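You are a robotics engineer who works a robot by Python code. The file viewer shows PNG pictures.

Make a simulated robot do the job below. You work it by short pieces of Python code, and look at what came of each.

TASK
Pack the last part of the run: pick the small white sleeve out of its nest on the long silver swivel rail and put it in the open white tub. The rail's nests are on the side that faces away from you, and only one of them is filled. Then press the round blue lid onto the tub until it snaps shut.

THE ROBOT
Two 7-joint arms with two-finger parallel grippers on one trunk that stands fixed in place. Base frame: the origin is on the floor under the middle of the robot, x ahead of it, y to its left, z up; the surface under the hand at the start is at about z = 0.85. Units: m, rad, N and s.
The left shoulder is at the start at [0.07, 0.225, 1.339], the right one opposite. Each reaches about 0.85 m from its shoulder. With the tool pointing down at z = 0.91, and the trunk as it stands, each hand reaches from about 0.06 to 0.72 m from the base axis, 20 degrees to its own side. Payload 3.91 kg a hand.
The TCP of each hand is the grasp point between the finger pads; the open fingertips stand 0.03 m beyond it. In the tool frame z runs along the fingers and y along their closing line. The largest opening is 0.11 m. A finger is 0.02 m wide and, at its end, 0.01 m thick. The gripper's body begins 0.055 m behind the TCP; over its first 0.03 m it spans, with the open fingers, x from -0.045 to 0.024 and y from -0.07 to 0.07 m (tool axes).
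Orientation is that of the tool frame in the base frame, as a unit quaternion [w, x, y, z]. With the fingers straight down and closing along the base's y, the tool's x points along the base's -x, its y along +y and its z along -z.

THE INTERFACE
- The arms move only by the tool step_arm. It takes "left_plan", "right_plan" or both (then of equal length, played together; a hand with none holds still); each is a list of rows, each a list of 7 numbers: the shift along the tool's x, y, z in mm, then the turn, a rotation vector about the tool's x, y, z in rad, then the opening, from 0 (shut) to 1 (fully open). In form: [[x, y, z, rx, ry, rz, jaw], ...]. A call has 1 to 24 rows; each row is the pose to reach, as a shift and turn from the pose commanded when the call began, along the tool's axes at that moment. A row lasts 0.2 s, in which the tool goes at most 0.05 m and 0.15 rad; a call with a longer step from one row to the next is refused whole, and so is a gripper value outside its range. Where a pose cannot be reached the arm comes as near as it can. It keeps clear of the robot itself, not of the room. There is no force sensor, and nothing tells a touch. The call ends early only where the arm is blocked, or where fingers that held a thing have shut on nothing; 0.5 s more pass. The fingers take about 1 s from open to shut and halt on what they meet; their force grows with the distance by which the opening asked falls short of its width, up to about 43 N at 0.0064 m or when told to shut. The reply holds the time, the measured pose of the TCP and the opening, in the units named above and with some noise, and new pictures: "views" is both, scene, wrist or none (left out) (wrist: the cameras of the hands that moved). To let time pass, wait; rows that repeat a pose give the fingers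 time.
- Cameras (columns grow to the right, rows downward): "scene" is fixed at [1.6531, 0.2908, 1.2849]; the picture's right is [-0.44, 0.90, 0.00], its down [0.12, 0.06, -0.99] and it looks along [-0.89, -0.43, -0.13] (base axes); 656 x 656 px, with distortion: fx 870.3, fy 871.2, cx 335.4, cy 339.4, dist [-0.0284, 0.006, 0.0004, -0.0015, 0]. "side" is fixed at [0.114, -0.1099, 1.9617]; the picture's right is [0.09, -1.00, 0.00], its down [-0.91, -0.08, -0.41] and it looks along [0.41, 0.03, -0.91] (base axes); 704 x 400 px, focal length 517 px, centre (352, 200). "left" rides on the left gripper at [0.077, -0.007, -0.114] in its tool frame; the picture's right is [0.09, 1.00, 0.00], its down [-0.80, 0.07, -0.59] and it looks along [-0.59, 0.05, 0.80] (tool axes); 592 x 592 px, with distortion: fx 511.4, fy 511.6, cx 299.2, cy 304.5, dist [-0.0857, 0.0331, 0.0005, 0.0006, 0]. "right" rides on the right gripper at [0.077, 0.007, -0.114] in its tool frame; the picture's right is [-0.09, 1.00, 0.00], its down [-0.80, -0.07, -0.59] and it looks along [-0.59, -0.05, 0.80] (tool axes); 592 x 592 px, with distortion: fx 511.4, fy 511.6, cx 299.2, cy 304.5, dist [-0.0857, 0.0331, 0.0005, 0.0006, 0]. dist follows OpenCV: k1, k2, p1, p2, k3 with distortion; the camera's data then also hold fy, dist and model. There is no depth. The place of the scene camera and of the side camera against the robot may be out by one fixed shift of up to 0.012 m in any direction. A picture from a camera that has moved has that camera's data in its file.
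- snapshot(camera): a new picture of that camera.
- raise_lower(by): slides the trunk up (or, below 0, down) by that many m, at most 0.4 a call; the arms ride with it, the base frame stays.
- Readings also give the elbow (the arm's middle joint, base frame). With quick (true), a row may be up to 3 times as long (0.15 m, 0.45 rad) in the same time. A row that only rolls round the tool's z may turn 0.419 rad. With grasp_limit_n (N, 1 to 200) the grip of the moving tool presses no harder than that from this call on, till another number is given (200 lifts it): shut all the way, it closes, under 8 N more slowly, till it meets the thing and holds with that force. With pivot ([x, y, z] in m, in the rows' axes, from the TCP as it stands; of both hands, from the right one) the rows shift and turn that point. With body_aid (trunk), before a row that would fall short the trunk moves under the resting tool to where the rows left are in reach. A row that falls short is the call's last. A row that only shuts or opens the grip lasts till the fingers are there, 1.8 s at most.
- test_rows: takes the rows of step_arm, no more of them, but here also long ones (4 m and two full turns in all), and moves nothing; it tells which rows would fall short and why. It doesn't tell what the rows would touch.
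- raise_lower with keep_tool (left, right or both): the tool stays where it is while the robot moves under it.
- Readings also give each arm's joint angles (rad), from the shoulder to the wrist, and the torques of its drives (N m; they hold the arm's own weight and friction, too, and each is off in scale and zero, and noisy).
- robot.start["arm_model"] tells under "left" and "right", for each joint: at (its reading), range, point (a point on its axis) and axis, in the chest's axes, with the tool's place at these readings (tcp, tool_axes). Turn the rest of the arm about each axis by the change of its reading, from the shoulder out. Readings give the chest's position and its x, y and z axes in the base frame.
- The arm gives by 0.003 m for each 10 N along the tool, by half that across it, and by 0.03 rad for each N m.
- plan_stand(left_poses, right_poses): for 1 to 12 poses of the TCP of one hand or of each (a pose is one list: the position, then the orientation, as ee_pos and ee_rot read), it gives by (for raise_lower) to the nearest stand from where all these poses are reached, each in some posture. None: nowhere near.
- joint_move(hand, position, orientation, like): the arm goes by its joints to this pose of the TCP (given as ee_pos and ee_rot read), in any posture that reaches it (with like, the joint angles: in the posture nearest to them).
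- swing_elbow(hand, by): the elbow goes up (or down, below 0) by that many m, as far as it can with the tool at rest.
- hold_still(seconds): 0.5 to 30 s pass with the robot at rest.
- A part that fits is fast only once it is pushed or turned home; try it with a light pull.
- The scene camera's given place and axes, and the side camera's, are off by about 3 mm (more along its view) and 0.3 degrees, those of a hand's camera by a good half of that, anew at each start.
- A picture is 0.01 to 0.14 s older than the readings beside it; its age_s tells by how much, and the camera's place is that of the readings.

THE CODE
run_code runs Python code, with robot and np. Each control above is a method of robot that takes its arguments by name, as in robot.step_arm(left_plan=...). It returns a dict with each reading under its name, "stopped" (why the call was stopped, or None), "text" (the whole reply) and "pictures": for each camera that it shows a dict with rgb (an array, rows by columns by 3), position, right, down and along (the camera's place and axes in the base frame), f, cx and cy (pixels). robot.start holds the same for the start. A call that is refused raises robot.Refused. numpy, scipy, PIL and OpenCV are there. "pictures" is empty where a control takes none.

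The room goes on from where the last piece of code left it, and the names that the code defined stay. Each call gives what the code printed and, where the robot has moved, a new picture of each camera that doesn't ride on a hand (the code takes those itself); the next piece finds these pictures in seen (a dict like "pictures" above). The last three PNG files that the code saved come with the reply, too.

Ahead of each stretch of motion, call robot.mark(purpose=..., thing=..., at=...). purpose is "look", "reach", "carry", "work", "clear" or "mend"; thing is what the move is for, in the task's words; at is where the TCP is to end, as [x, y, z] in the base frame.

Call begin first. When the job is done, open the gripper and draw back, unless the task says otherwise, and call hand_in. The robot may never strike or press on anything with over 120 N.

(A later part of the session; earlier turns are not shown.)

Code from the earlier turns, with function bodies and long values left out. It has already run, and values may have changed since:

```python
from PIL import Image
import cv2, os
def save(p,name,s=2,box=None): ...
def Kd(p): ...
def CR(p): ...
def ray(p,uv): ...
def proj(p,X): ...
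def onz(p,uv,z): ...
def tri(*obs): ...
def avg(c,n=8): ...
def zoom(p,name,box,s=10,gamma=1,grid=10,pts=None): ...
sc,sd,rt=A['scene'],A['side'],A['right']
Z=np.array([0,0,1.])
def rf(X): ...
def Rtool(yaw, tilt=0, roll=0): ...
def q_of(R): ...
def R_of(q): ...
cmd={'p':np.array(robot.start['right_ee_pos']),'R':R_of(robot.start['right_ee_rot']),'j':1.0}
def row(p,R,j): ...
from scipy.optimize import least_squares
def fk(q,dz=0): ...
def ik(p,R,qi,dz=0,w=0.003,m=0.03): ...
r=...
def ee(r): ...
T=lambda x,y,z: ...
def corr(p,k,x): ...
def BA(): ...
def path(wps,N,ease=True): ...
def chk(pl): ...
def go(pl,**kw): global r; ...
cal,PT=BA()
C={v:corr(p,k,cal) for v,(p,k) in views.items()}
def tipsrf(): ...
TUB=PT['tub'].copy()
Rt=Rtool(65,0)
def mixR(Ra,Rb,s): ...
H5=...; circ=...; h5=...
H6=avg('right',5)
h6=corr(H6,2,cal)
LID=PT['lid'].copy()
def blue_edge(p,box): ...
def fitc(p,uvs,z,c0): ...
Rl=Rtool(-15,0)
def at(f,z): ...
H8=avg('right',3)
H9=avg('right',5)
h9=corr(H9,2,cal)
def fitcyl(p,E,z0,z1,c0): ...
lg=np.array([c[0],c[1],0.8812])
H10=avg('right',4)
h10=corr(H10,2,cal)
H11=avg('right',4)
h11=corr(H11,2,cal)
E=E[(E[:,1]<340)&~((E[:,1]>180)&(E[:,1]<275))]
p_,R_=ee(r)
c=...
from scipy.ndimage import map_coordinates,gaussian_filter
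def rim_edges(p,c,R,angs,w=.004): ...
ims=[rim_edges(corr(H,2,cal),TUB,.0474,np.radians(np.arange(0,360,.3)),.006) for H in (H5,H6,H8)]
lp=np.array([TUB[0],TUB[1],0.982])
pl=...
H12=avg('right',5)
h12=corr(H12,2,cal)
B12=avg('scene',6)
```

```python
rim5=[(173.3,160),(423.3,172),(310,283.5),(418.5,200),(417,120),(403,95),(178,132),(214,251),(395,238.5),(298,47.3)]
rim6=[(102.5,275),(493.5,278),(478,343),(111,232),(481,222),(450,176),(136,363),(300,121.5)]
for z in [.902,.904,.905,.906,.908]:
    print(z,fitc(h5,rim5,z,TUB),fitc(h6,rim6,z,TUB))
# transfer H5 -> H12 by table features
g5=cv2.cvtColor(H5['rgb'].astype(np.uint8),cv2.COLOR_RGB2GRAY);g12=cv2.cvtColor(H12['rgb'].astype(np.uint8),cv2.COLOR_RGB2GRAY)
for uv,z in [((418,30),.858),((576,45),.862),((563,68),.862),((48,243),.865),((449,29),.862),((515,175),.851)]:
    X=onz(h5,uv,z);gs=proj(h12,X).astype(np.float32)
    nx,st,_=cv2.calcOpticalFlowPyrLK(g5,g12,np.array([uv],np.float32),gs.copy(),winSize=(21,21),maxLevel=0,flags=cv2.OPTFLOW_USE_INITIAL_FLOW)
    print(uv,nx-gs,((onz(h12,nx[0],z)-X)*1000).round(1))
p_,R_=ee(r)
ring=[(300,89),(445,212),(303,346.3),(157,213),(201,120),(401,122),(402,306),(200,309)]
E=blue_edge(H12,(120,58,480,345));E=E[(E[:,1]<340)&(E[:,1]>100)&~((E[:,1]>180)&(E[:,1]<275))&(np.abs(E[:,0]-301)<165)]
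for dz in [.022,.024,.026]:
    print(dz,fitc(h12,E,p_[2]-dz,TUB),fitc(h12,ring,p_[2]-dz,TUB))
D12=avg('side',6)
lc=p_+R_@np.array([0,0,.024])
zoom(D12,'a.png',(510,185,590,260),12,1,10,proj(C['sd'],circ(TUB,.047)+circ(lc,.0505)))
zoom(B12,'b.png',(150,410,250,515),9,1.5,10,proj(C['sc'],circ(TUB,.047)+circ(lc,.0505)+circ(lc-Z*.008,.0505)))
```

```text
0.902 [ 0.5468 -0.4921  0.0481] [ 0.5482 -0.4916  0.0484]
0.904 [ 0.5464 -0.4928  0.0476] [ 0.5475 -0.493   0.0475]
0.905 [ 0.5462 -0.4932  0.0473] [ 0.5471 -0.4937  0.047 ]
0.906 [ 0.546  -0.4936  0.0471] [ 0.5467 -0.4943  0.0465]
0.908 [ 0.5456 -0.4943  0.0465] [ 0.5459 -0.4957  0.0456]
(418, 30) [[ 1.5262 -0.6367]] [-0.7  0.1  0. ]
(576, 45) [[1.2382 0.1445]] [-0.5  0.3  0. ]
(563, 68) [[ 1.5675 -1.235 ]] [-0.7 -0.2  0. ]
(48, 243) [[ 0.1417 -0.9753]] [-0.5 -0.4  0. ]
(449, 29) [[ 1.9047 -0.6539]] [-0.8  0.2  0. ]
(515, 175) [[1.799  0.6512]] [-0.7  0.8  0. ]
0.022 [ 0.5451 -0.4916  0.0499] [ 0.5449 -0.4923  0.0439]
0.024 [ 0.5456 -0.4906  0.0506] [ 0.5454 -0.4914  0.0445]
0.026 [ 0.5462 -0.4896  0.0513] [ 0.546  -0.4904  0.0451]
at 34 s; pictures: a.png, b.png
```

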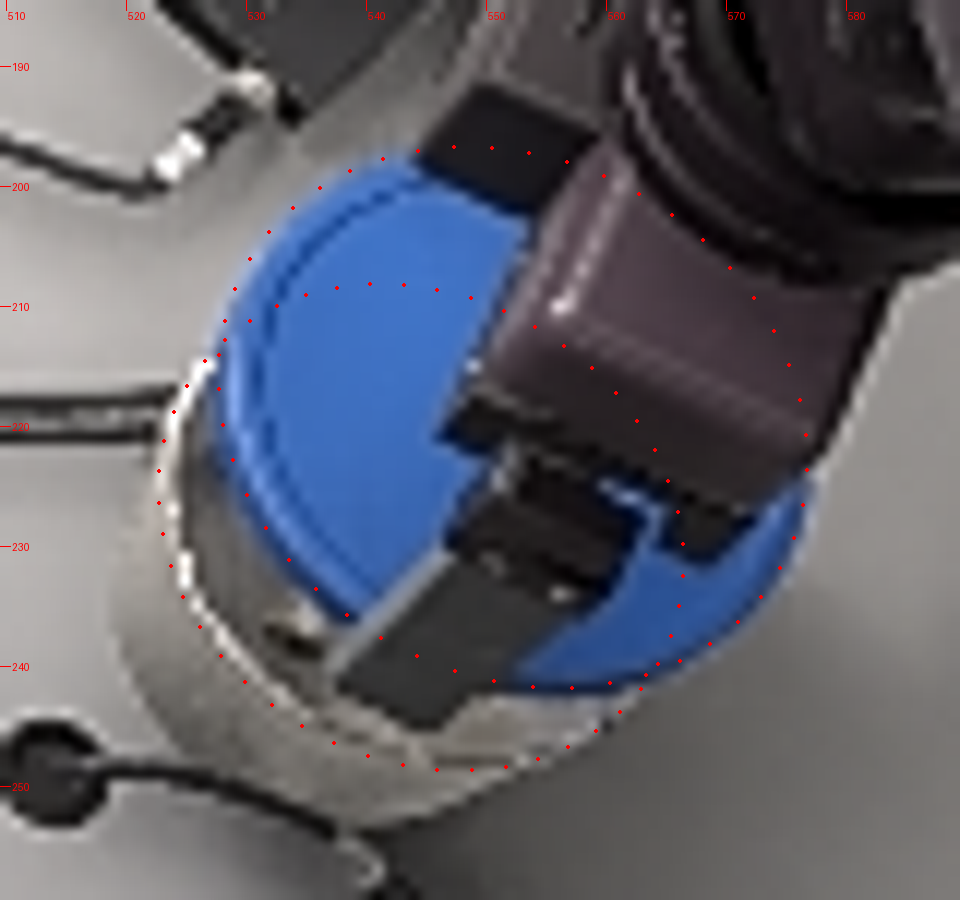

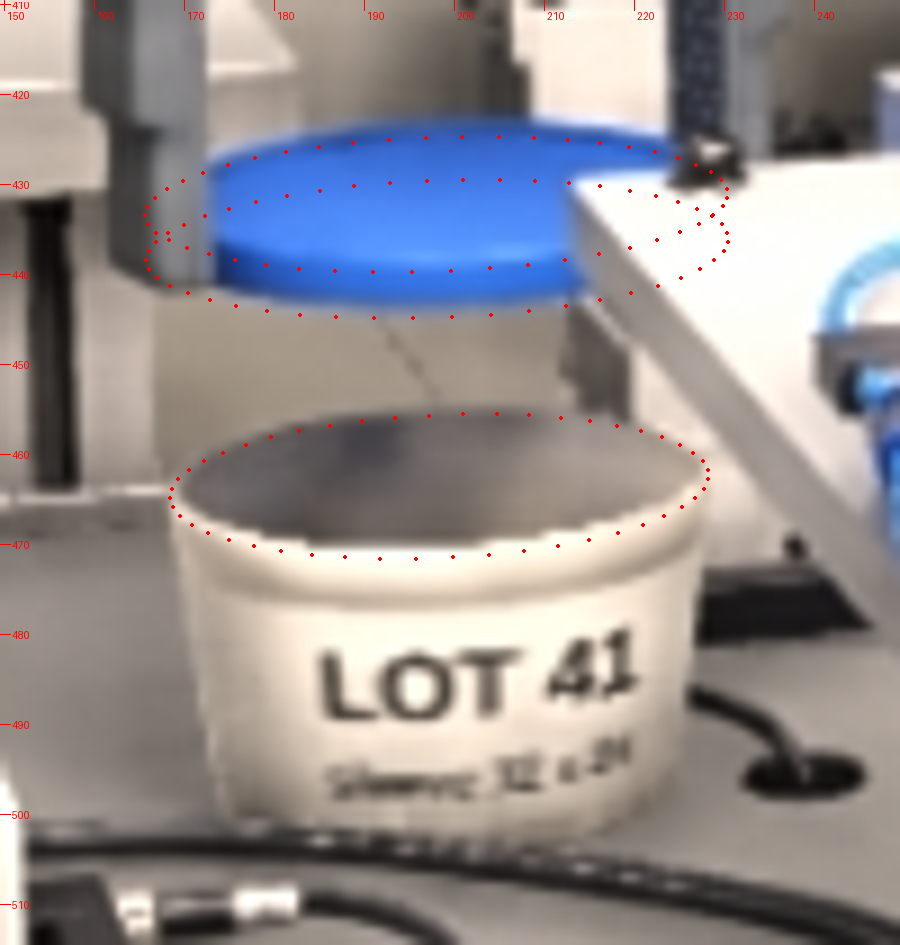

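```python
xy=TUB[:2]+[0,-0.001]
go(path([(1,np.array([*xy,0.939]),Rt,0)],5))
H13=avg('right',4);h13=corr(H13,2,cal)
def offs(H):
    h=corr(H,2,cal);g=cv2.cvtColor(H['rgb'].astype(np.uint8),cv2.COLOR_RGB2GRAY);out=[]
    for uv,z in [((418,30),.857),((563,66),.862),((449,29),.862),((512,187),.851),((137,255),.857)]:
        X=onz(h5,uv,z);t=np.arange(-40,41)*.00025;G=np.array([X+[a,b,0] for b in t for a in t])
        im=[]
        for hh,gg in((h5,g5),(h,g)):
            q=proj(hh,G);im.append(map_coordinates(gg.astype(np.float32),[q[:,1],q[:,0]],order=1).reshape(81,81))
        m=cv2.matchTemplate(im[1],im[0][14:-14,14:-14],cv2.TM_CCOEFF_NORMED);_,v,_,l=cv2.minMaxLoc(m);print(uv,round(v,2),(np.array(l)-14)*.25)
offs(H13)
p_,R_=ee(r);print('lid',fitc(h13,ring,p_[2]-.0235,TUB))
zoom(H13,'a.png',(0,0,592,400),2,1,50,proj(h13,circ([.5463,-.493,.85],.0405)))
B13=avg('scene',6);zoom(B13,'b.png',(150,430,250,515),10,1.5,10)
tau0=np.array(r['right_joint torques'])
```

```text
stopped None t 35.4 pos [ 0.5458 -0.4935  0.9401] err mm [0.2 0.4 1.1] rot err [-0.002  0.003  0.003] w 0.1011 
q [1.546, 0.841, -2.159, 0.89, -1.066, 0.351, 0.585] tau [15.43, 0.15, 5.2, -3.78, -0.09, -0.13, 0.15] elbow [0.2821, -0.4358, 1.3253] chest [0.0059, -0.001, 1.3411]
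(418, 30) 0.93 [-0.25  0.25]
(563, 66) 0.35 [ 3.  -3.5]
(449, 29) 0.99 [-0.25  0.  ]
(512, 187) 0.74 [-0.25  0.  ]
(137, 255) 0.26 [-3.5  3.5]
lid [ 0.5447 -0.4944  0.0434]
at 35 s; pictures: scene, side, a.png, b.png
```

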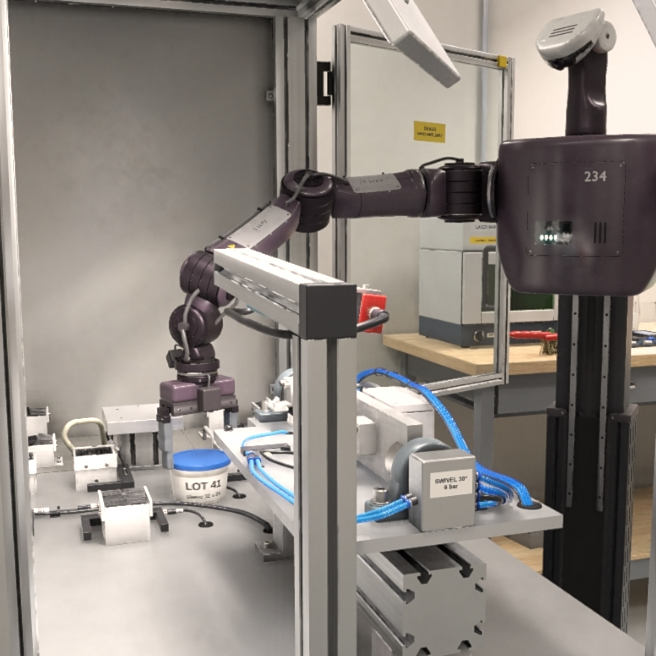

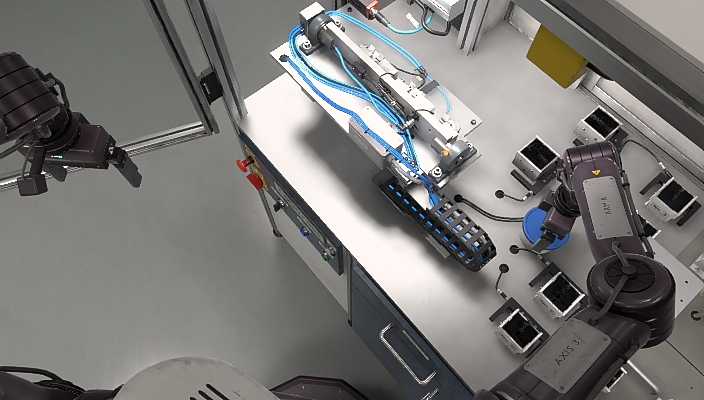

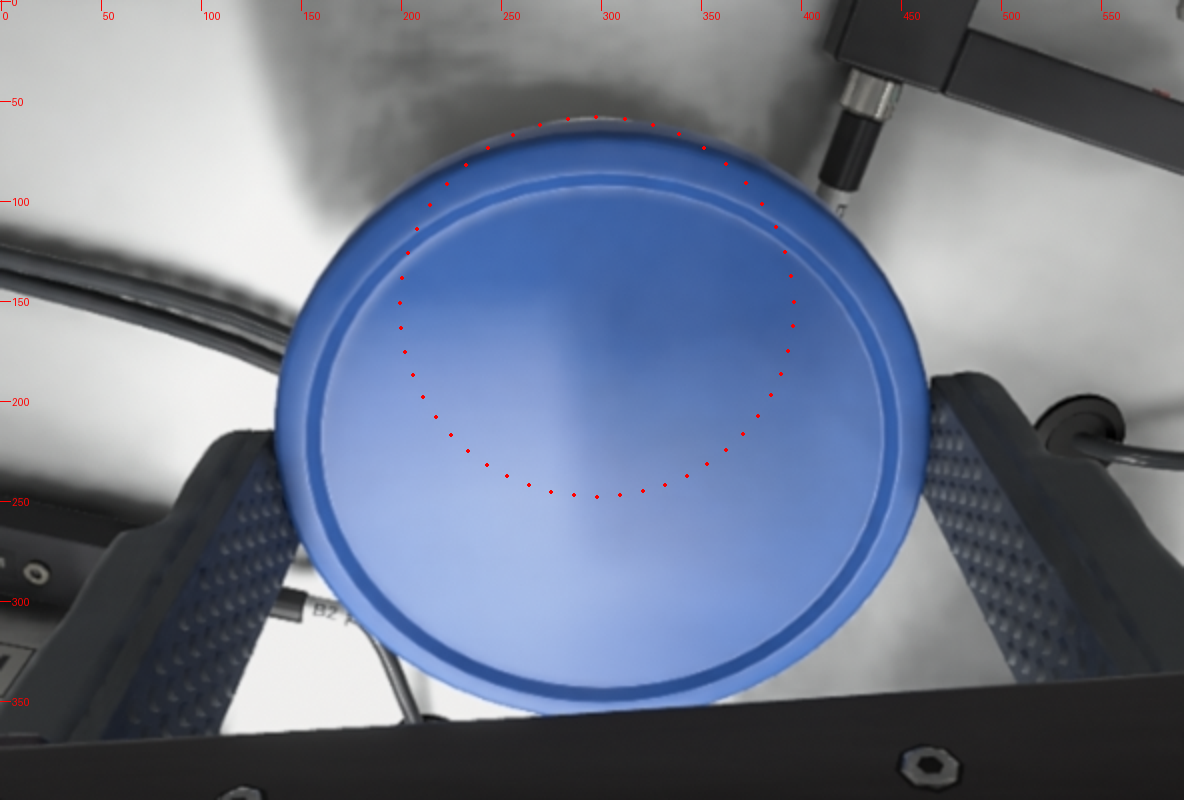

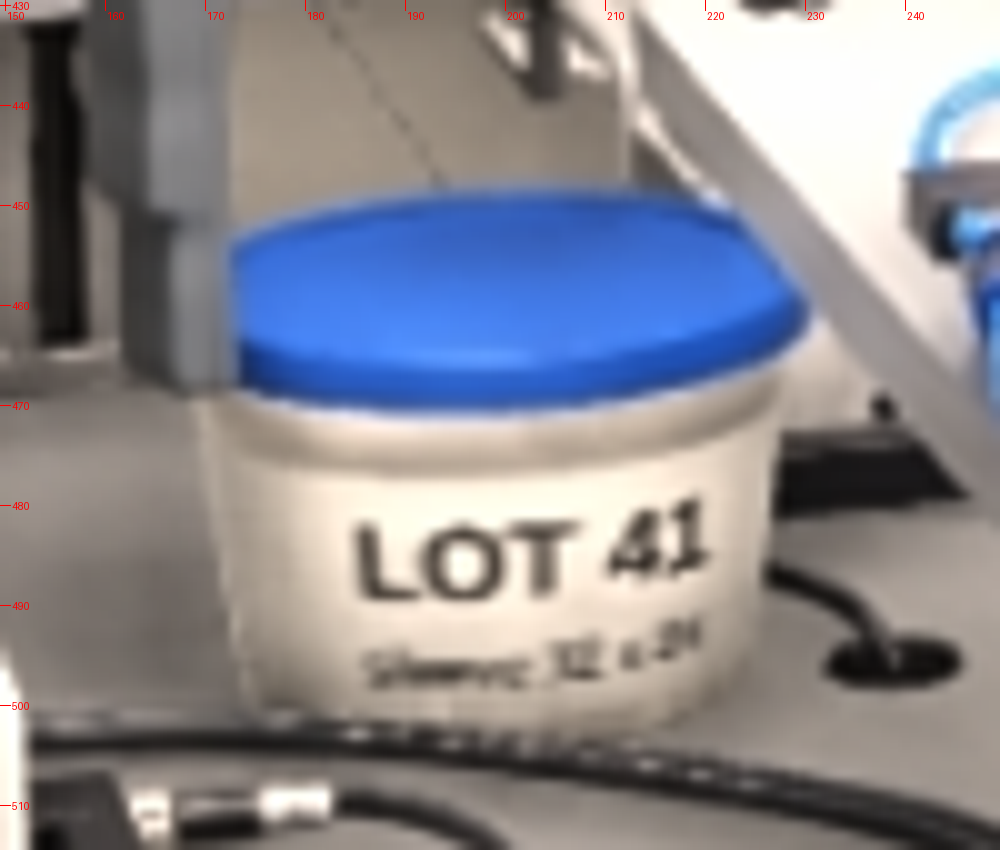

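```python
xy=xy+[0.0007,0.0008]
robot.mark(purpose='work',thing='round blue lid',at=[float(xy[0]),float(xy[1]),0.931])
go([(np.array([*xy,z]),Rt,0) for z in (.937,.934,.931,.928,.925,.922,.920)],grasp_limit_n=40)
def tcp_of(H):
    M=CR(H);Mc=np.array([[-0.0872,0.9962,0],[-0.8016,-0.0701,-0.5937],[-0.5914,-0.0517,0.8047]]).T;R=M@Mc.T
    return H['position']-R@np.array([.077,.0067,-.114])
def force(r,tau0):
    q=np.array(r['right_joint angles']);p,R,_=fk(q);J=[]
    for i in range(7):
        d=np.zeros(7);d[i]=1e-5;J.append((fk(q+d)[0]-p)/1e-5)
    return np.linalg.lstsq(np.array(J),np.array(r['right_joint torques'])-tau0,rcond=None)[0]
H14=avg('right',6);print('tcp',tcp_of(H13),tcp_of(H14),'F',force(r,tau0));offs(H14)
zoom(H14,'a.png',(0,0,592,400),2,1,50,ring)
B14=avg('scene',6);zoom(B14,'b.png',(150,430,250,515),10,1.5,10)
```

```text
stopped None t 37.0 pos [ 0.5463 -0.4938  0.9324] err mm [ 0.  -0.7 12.4] rot err [-0.     0.004  0.006] w 0.1005 
q [1.51, 0.81, -2.157, 0.831, -1.049, 0.374, 0.578] tau [6.13, -2.71, 3.02, 0.41, 0.64, 0.74, 0.24] elbow [0.2875, -0.4282, 1.3144] chest [0.0021, 0.0005, 1.3416]
tcp [ 0.545  -0.494   0.9405] [ 0.5457 -0.4952  0.9332] F [  1.6622   4.0197 -21.2867]
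(418, 30) 0.92 [-0.5 -0.5]
(563, 66) 0.2 [ 3.5 -3.5]
(449, 29) 0.99 [-0.5  -0.75]
(512, 187) 0.72 [-0.5  -0.75]
(137, 255) 0.39 [-3.5  3.5]
at 37 s; pictures: scene, side, a.png, b.png
```

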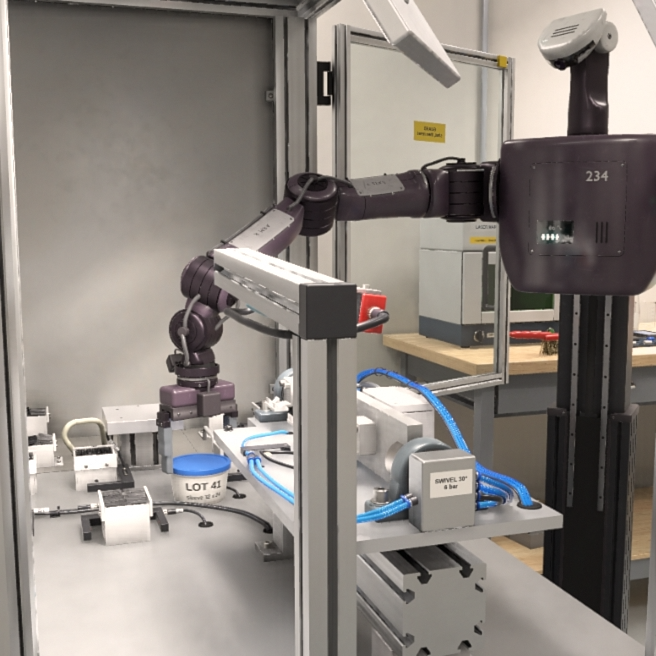

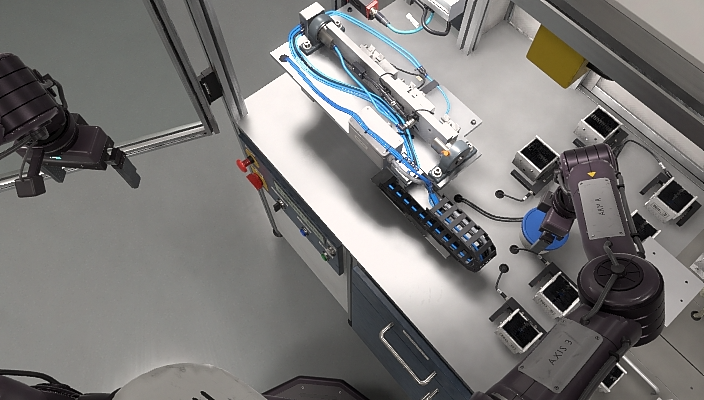

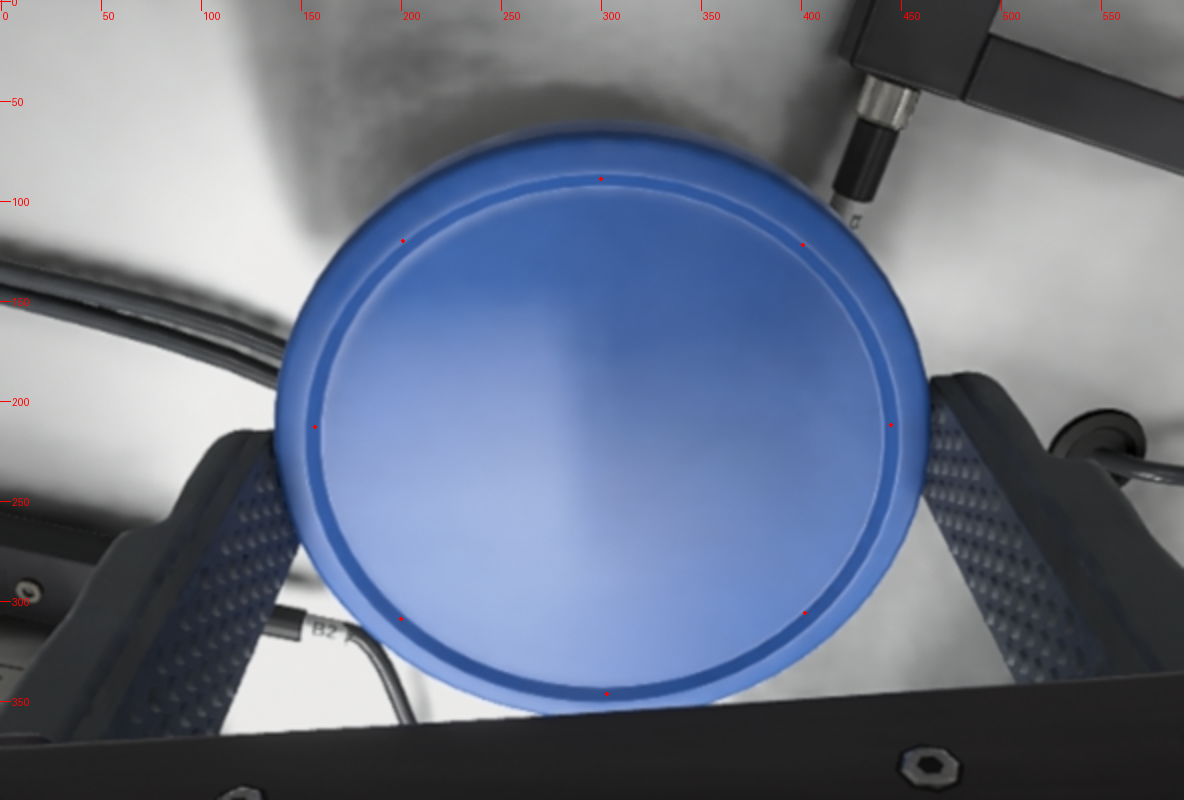

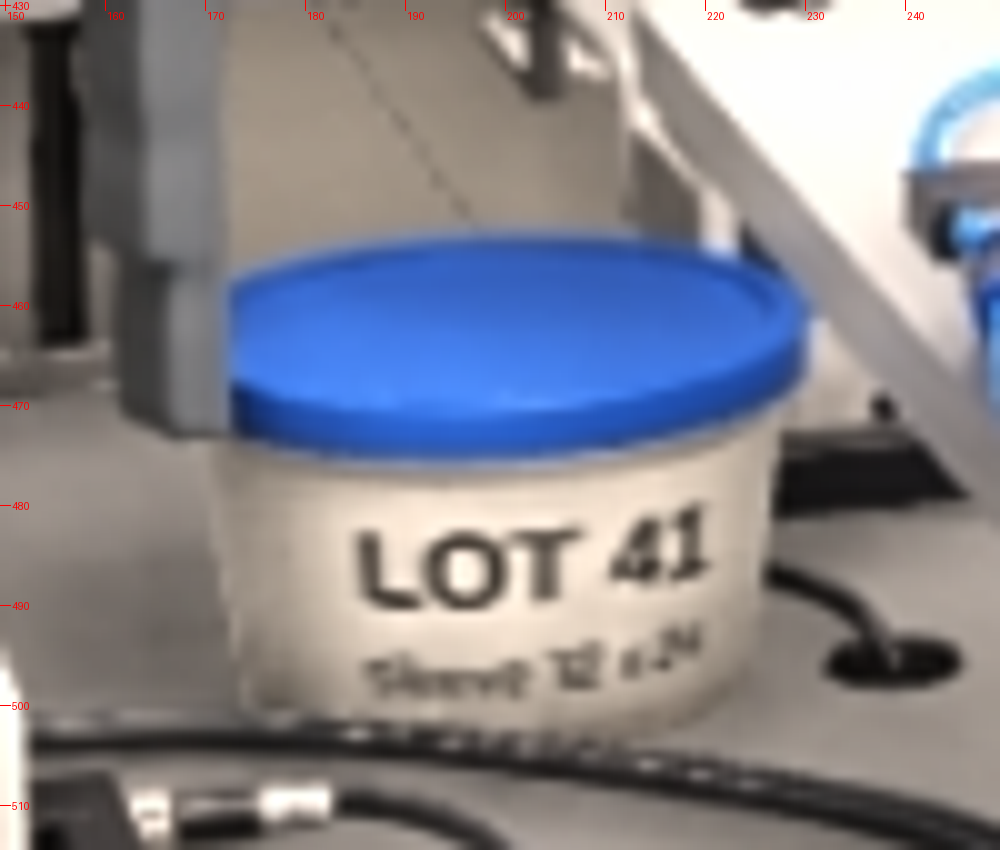

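```python
go([(np.array([*xy,z]),Rt,0) for z in (.917,.914,.912,.910)])
H15=avg('right',6);print('tcp',tcp_of(H15),'F',force(r,tau0))
zoom(H15,'a.png',(0,0,592,400),2,1,50,ring)
B15=avg('scene',6);zoom(B15,'b.png',(150,430,250,515),10,1.5,10)
def meas(B):
    a=np.asarray(B['rgb'],float);bl=(a[...,2]-a[...,0])[:,192:204].mean(1);out=[]
    for y0,y1 in((425,460),(460,484)):
        pass
    ys=np.arange(425,486);v=bl[425:486];i=np.where(v>50)[0];i0,i1=i[0],i[-1]
    top=ys[i0]-(v[i0]-50)/(v[i0]-v[i0-1]);bot=ys[i1]+(v[i1]-50)/(v[i1]-v[i1+1])
    g0=cv2.resize(np.asarray(B13['rgb'],np.float32).mean(2),None,fx=8,fy=8,interpolation=cv2.INTER_CUBIC);g1=cv2.resize(a.astype(np.float32).mean(2),None,fx=8,fy=8,interpolation=cv2.INTER_CUBIC)
    m=cv2.matchTemplate(g1[468*8:504*8,176*8:228*8],g0[480*8:492*8,182*8:222*8],cv2.TM_CCOEFF_NORMED);_,s,_,l=cv2.minMaxLoc(m)
    d=np.array(l)/8-[6,12];print('lid top %.2f bottom %.2f'%(top,bot),'label shift',d,round(s,2),'lid rel. tub %.2f %.2f'%(top-d[1],bot-d[1]))
for b in (B13,B14,B15):meas(b)
```

```text
stopped None t 38.3 pos [ 0.5463 -0.4931  0.9285] err mm [ 0.   0.  18.5] rot err [0.002 0.004 0.001] w 0.1005 
q [1.492, 0.791, -2.161, 0.798, -1.04, 0.386, 0.569] tau [0.28, -2.71, 1.54, 1.78, 1.29, 0.55, 0.36] elbow [0.2933, -0.4257, 1.3098] chest [-0.0016, 0.0034, 1.3408]
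tcp [ 0.5472 -0.4942  0.9285] F [  3.6478   2.598  -35.1422]
lid top 448.76 bottom 470.69 label shift [0. 0.] 1.0 lid rel. tub 448.76 470.69
lid top 453.22 bottom 475.55 label shift [0.25 0.75] 0.98 lid rel. tub 452.47 474.80
lid top 453.39 bottom 475.56 label shift [0.125 0.75 ] 0.99 lid rel. tub 452.64 474.81
at 38 s; pictures: scene, side, a.png, b.png
```

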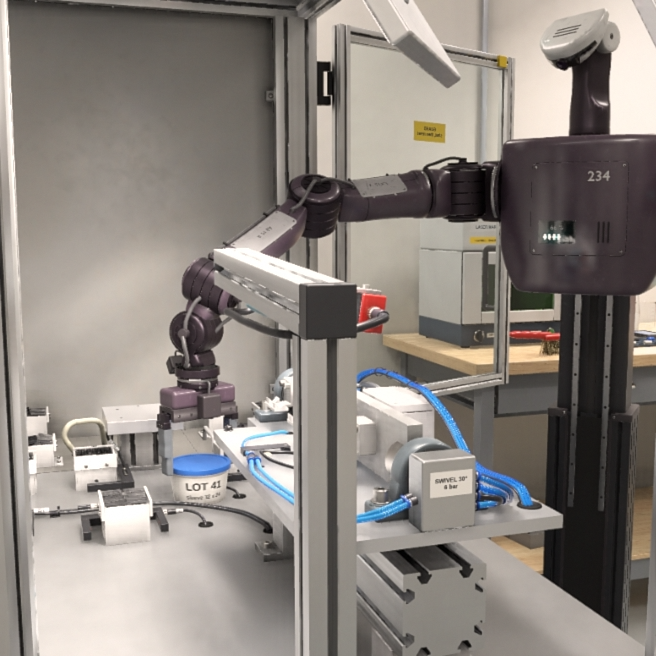

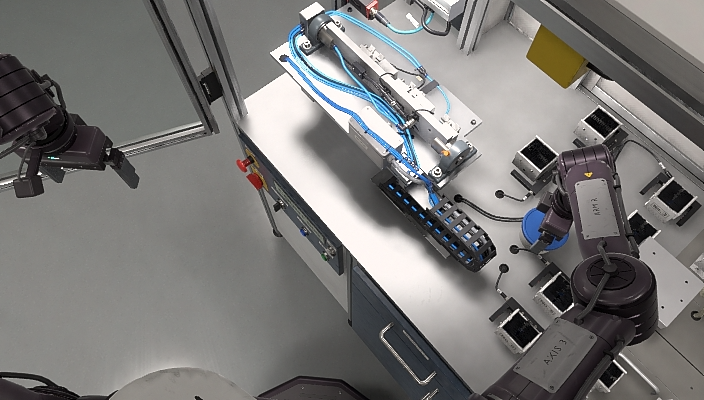

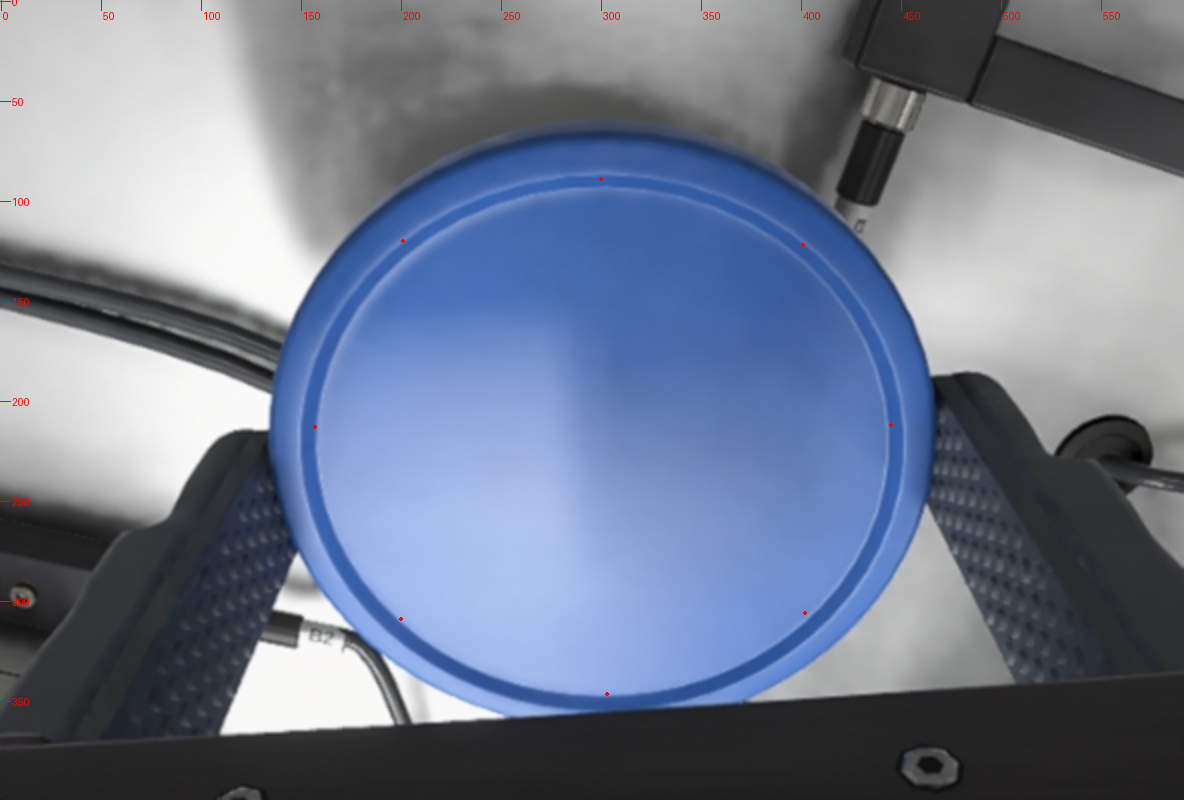

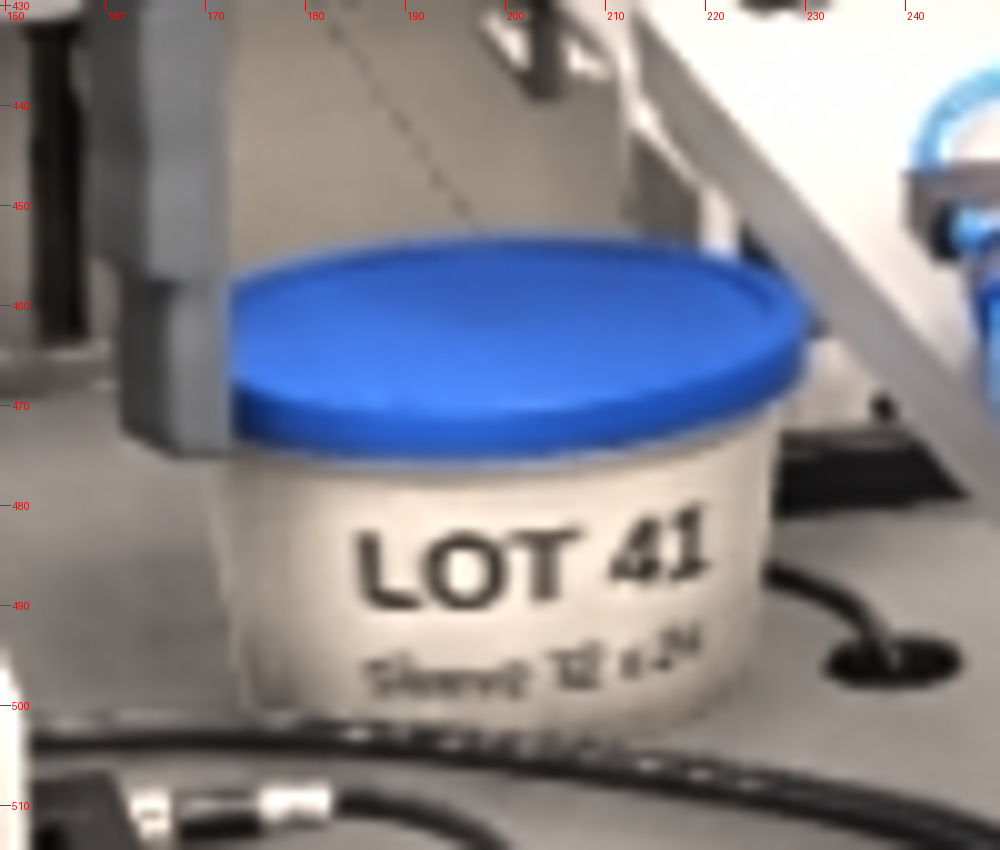

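```python
robot.mark(purpose='work',thing='round blue lid',at=[float(xy[0]),float(xy[1]),0.937])
go([(np.array([*xy,z]),Rt,0) for z in (.917,.925,.931,.935,.937)])
H16=avg('right',4);print('tcp',tcp_of(H16),'F',force(r,tau0))
B16=avg('scene',6);zoom(B16,'b.png',(150,430,250,515),10,1.5,10);meas(B16)
```

```text
stopped None t 39.7 pos [ 0.5468 -0.4926  0.937 ] err mm [0.5 0.5 0. ] rot err [-0.006  0.001  0.003] w 0.1002 
q [1.532, 0.838, -2.143, 0.878, -1.072, 0.347, 0.578] tau [16.08, 0.29, 5.29, -3.72, -0.19, -0.17, 0.22] elbow [0.2826, -0.4376, 1.3223] chest [0.006, -0.0013, 1.3409]
tcp [ 0.5459 -0.4936  0.9387] F [-0.6865  0.204   1.8347]
lid top 448.29 bottom 470.23 label shift [ 0.75  -4.625] 0.97 lid rel. tub 452.91 474.86
at 40 s; pictures: scene, side, b.png
```

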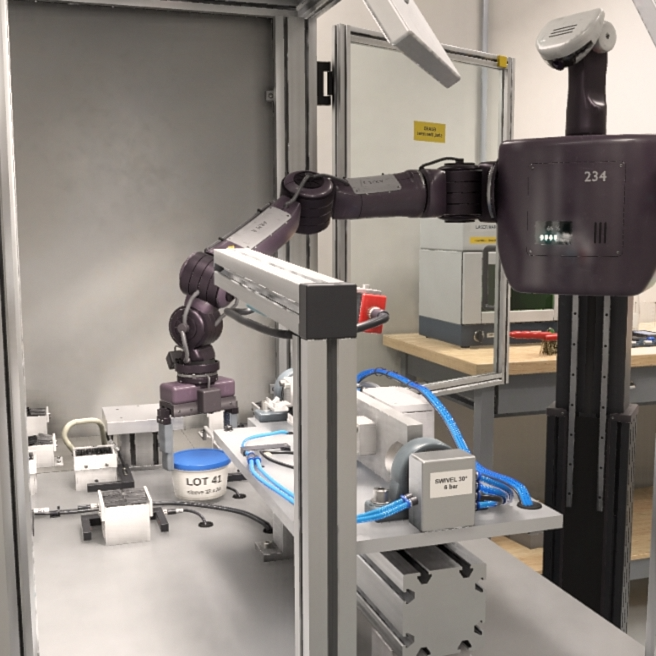

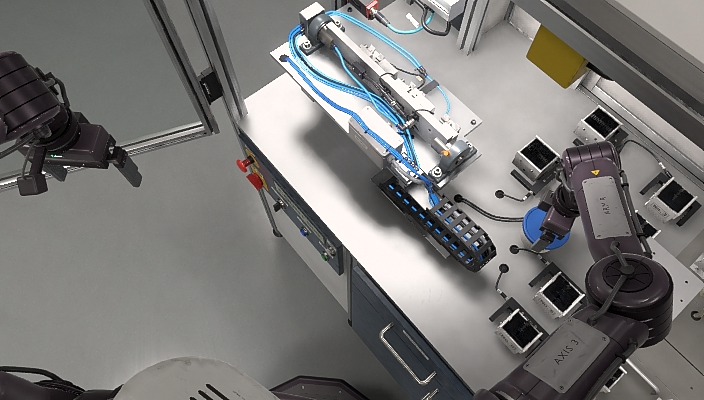

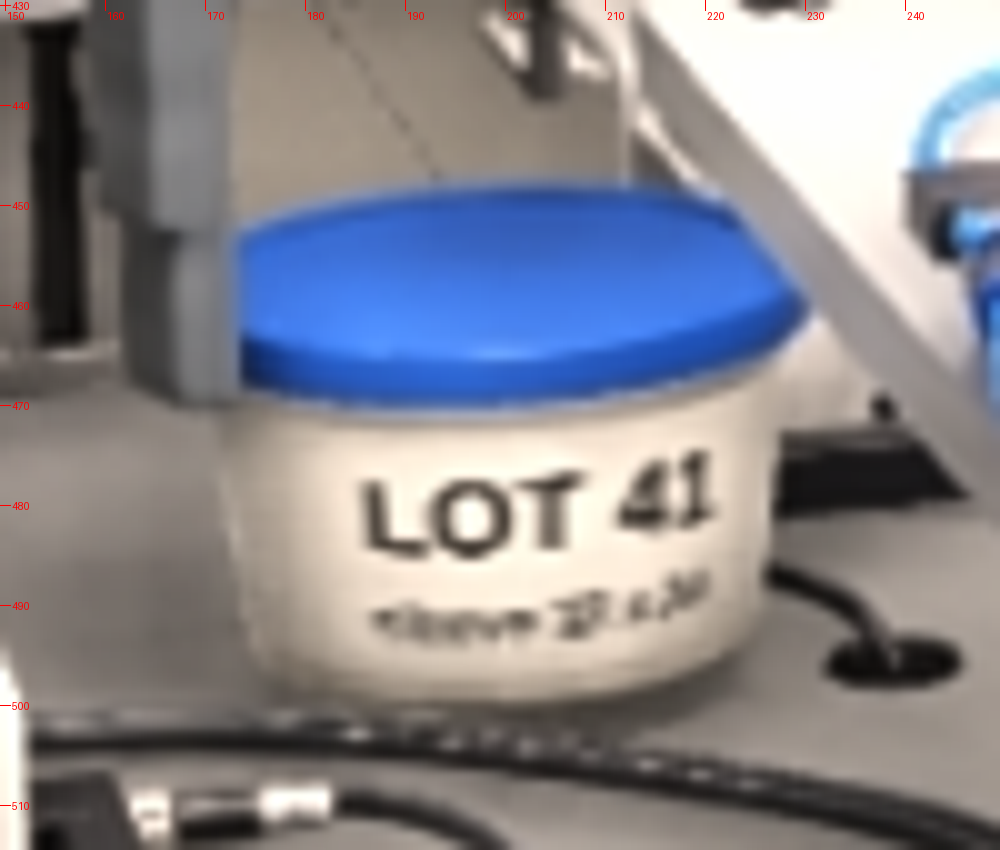

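```python
robot.mark(purpose='carry',thing='white tub with the round blue lid',at=[float(xy[0]),float(xy[1]),0.929])
go([(np.array([*xy,z]),Rt,0) for z in (.934,.931,.9288)])
end=np.array([xy[0]-.04,xy[1]-.005,1.10])
robot.mark(purpose='clear',thing='round blue lid',at=[float(x) for x in end])
go([(cmd['p'],Rt,1.0)])
if r['right_gripper_width']>.108:
    pl=path([(.35,np.array([*xy,.98]),Rt,1),(1,end,Rt,1)],7);go(pl)
H17=avg('right',3);zoom(H17,'a.png',(0,0,592,400),2,1,50)
B17=avg('scene',6);zoom(B17,'b.png',(150,370,310,515),7,1.5,10);meas(B17)
D17=avg('side',4);zoom(D17,'c.png',(380,80,620,320),4,1,20)
```

```text
stopped None t 40.7 pos [ 0.5456 -0.4937  0.93  ] err mm [-0.7 -0.6  1.2] rot err [ 0.003 -0.001  0.001] w 0.1001 
q [1.513, 0.829, -2.138, 0.864, -1.052, 0.347, 0.578] tau [13.28, -0.13, 5.1, -3.13, 0.09, 0.12, 0.19] elbow [0.2864, -0.4329, 1.3196] chest [0.005, 0.0005, 1.3403]
stopped None t 42.0 pos [ 0.5462 -0.4927  0.9287] err mm [-0.1  0.4 -0.1] rot err [ 0.001 -0.002  0.001] w 0.1099 
q [1.51, 0.834, -2.136, 0.869, -1.051, 0.344, 0.579] tau [16.12, 1.06, 5.27, -3.58, -0.03, -0.12, 0.15] elbow [0.2831, -0.4349, 1.3145] chest [0.0055, -0.0002, 1.3401]
stopped None t 43.9 pos [ 0.5065 -0.4979  1.0997] err mm [ 0.2  0.2 -0.3] rot err [ 0.003 -0.001  0.001] w 0.1099 
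q [1.997, 1.091, -2.142, 1.243, -1.45, 0.241, 0.55] tau [12.84, -5.53, 7.11, -2.97, -0.18, -0.01, 0.13] elbow [0.2134, -0.4822, 1.3927] chest [0.0042, -0.0012, 1.3387]
lid top 453.07 bottom 473.54 label shift [ 0.125 -0.875] 0.98 lid rel. tub 453.95 474.42
at 44 s; pictures: scene, side, a.png, b.png, c.png
```

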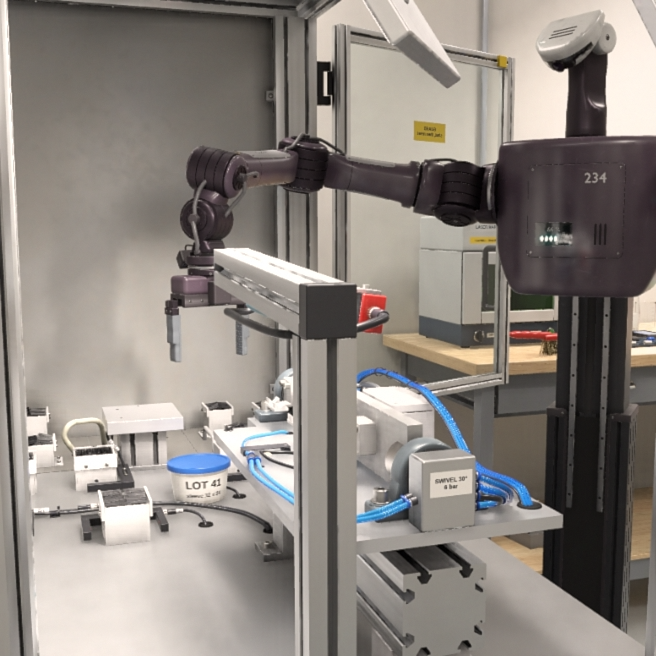

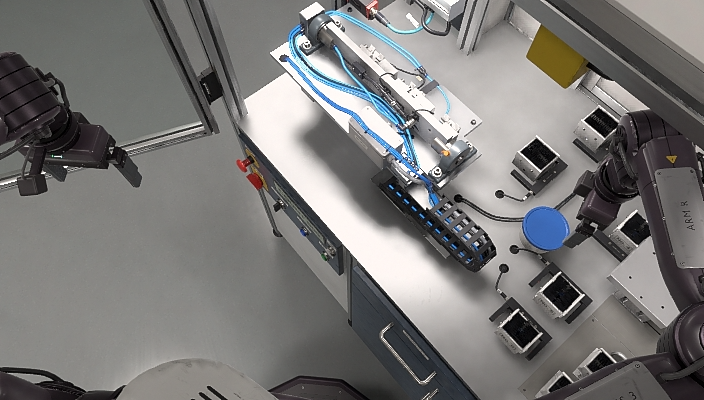

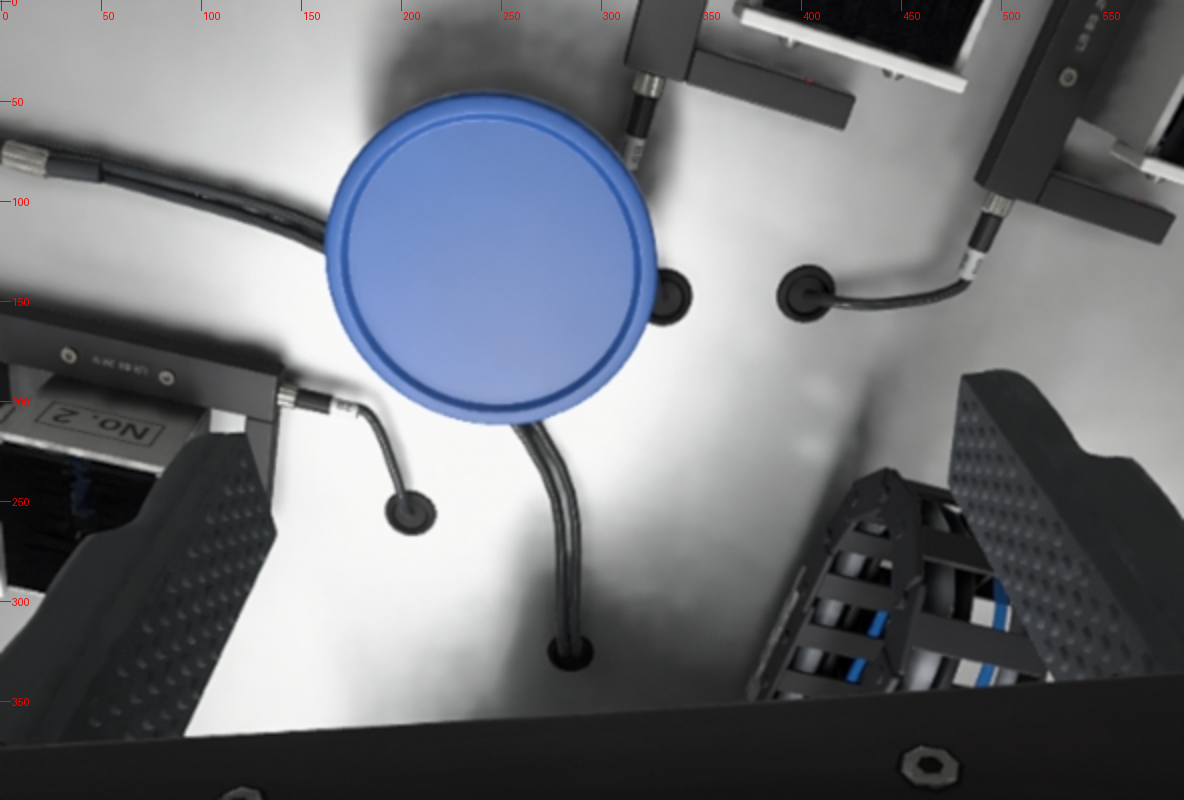

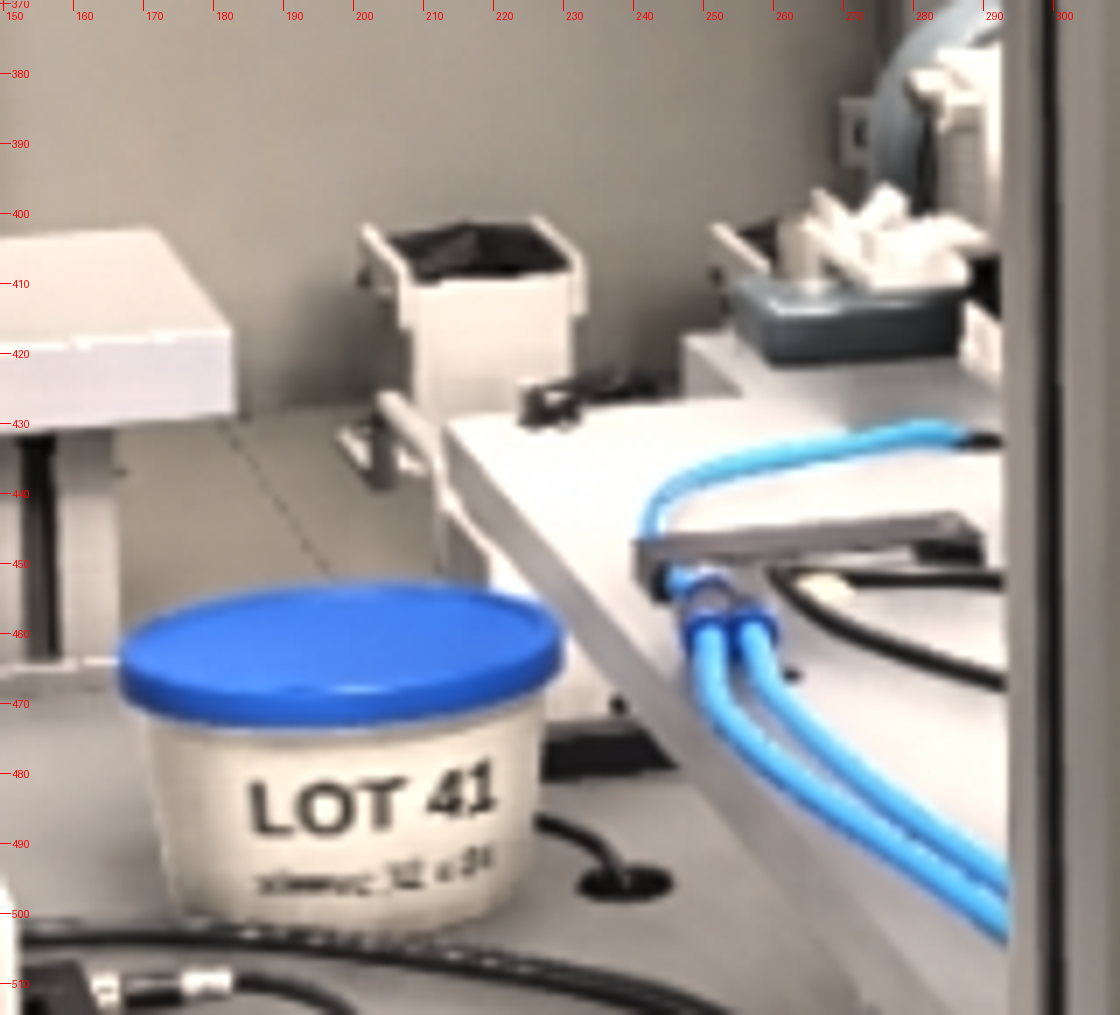

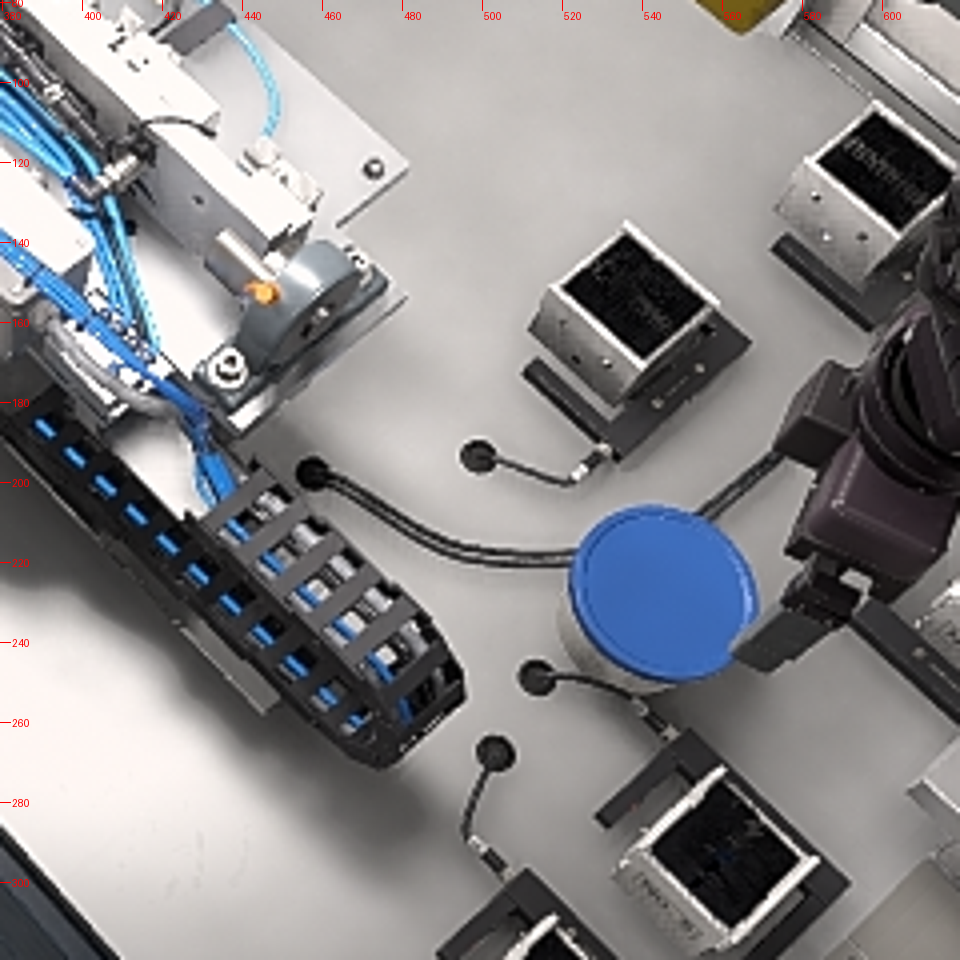

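```python
robot.hold_still(seconds=1.0)
B18=avg('scene',6);meas(B18);meas(B17)
W=np.hstack([np.asarray(b['rgb'])[445:512,160:240] for b in (sc,B15,B18)]);zoom({'rgb':W},'a.png',(0,0,240,67),6,2,0)
```

```text
lid top 453.07 bottom 473.54 label shift [ 0.125 -0.875] 0.98 lid rel. tub 453.94 474.42
lid top 453.07 bottom 473.54 label shift [ 0.125 -0.875] 0.98 lid rel. tub 453.95 474.42
at 45 s; pictures: scene, side, a.png
```

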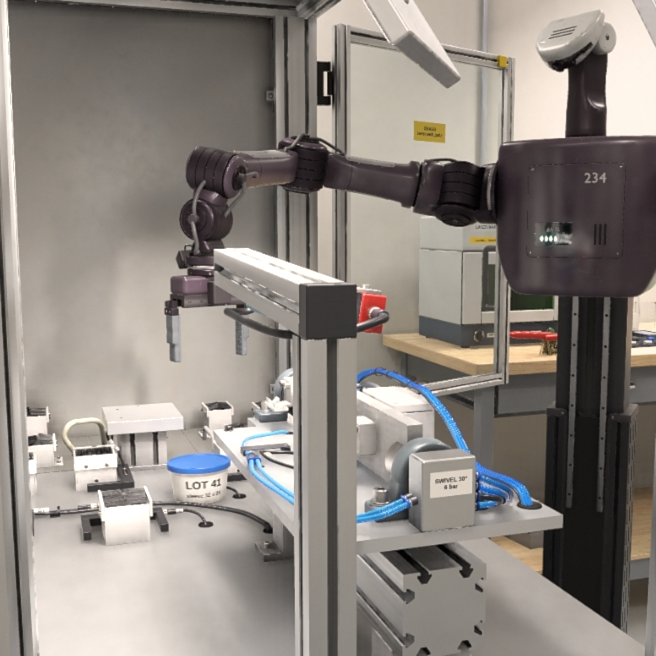

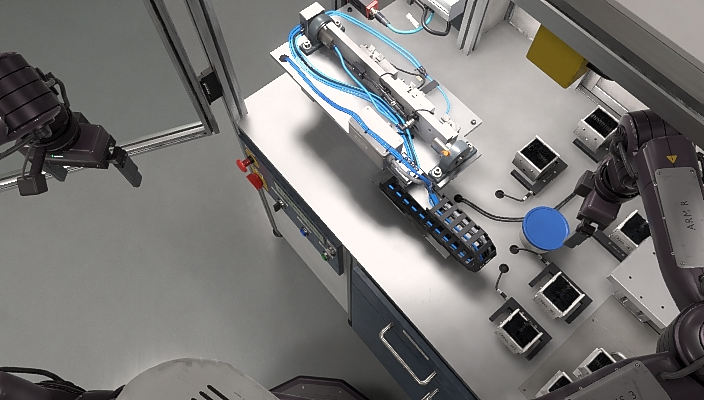

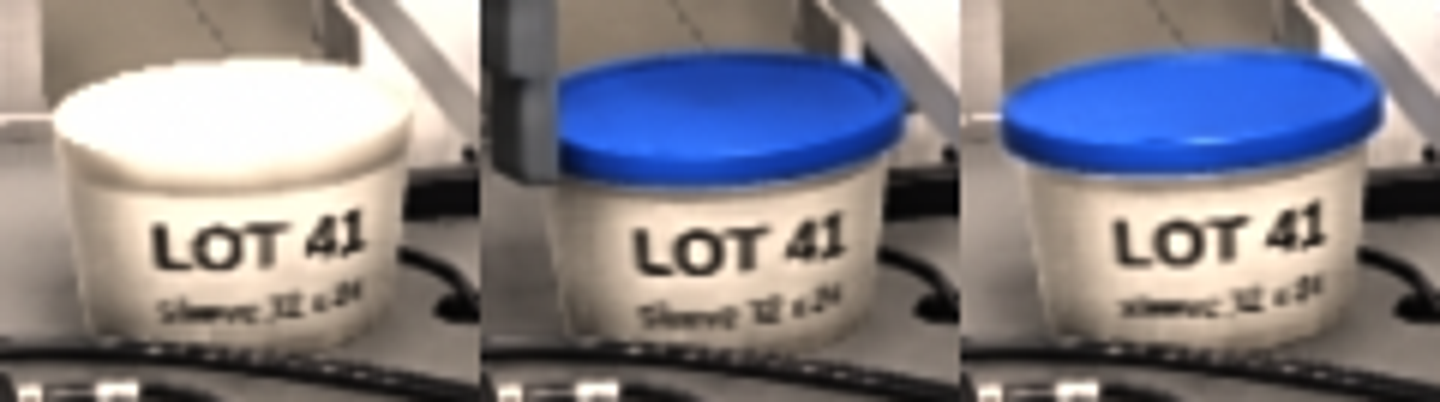

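Request:
hand_in()

```text
Handed in.
```

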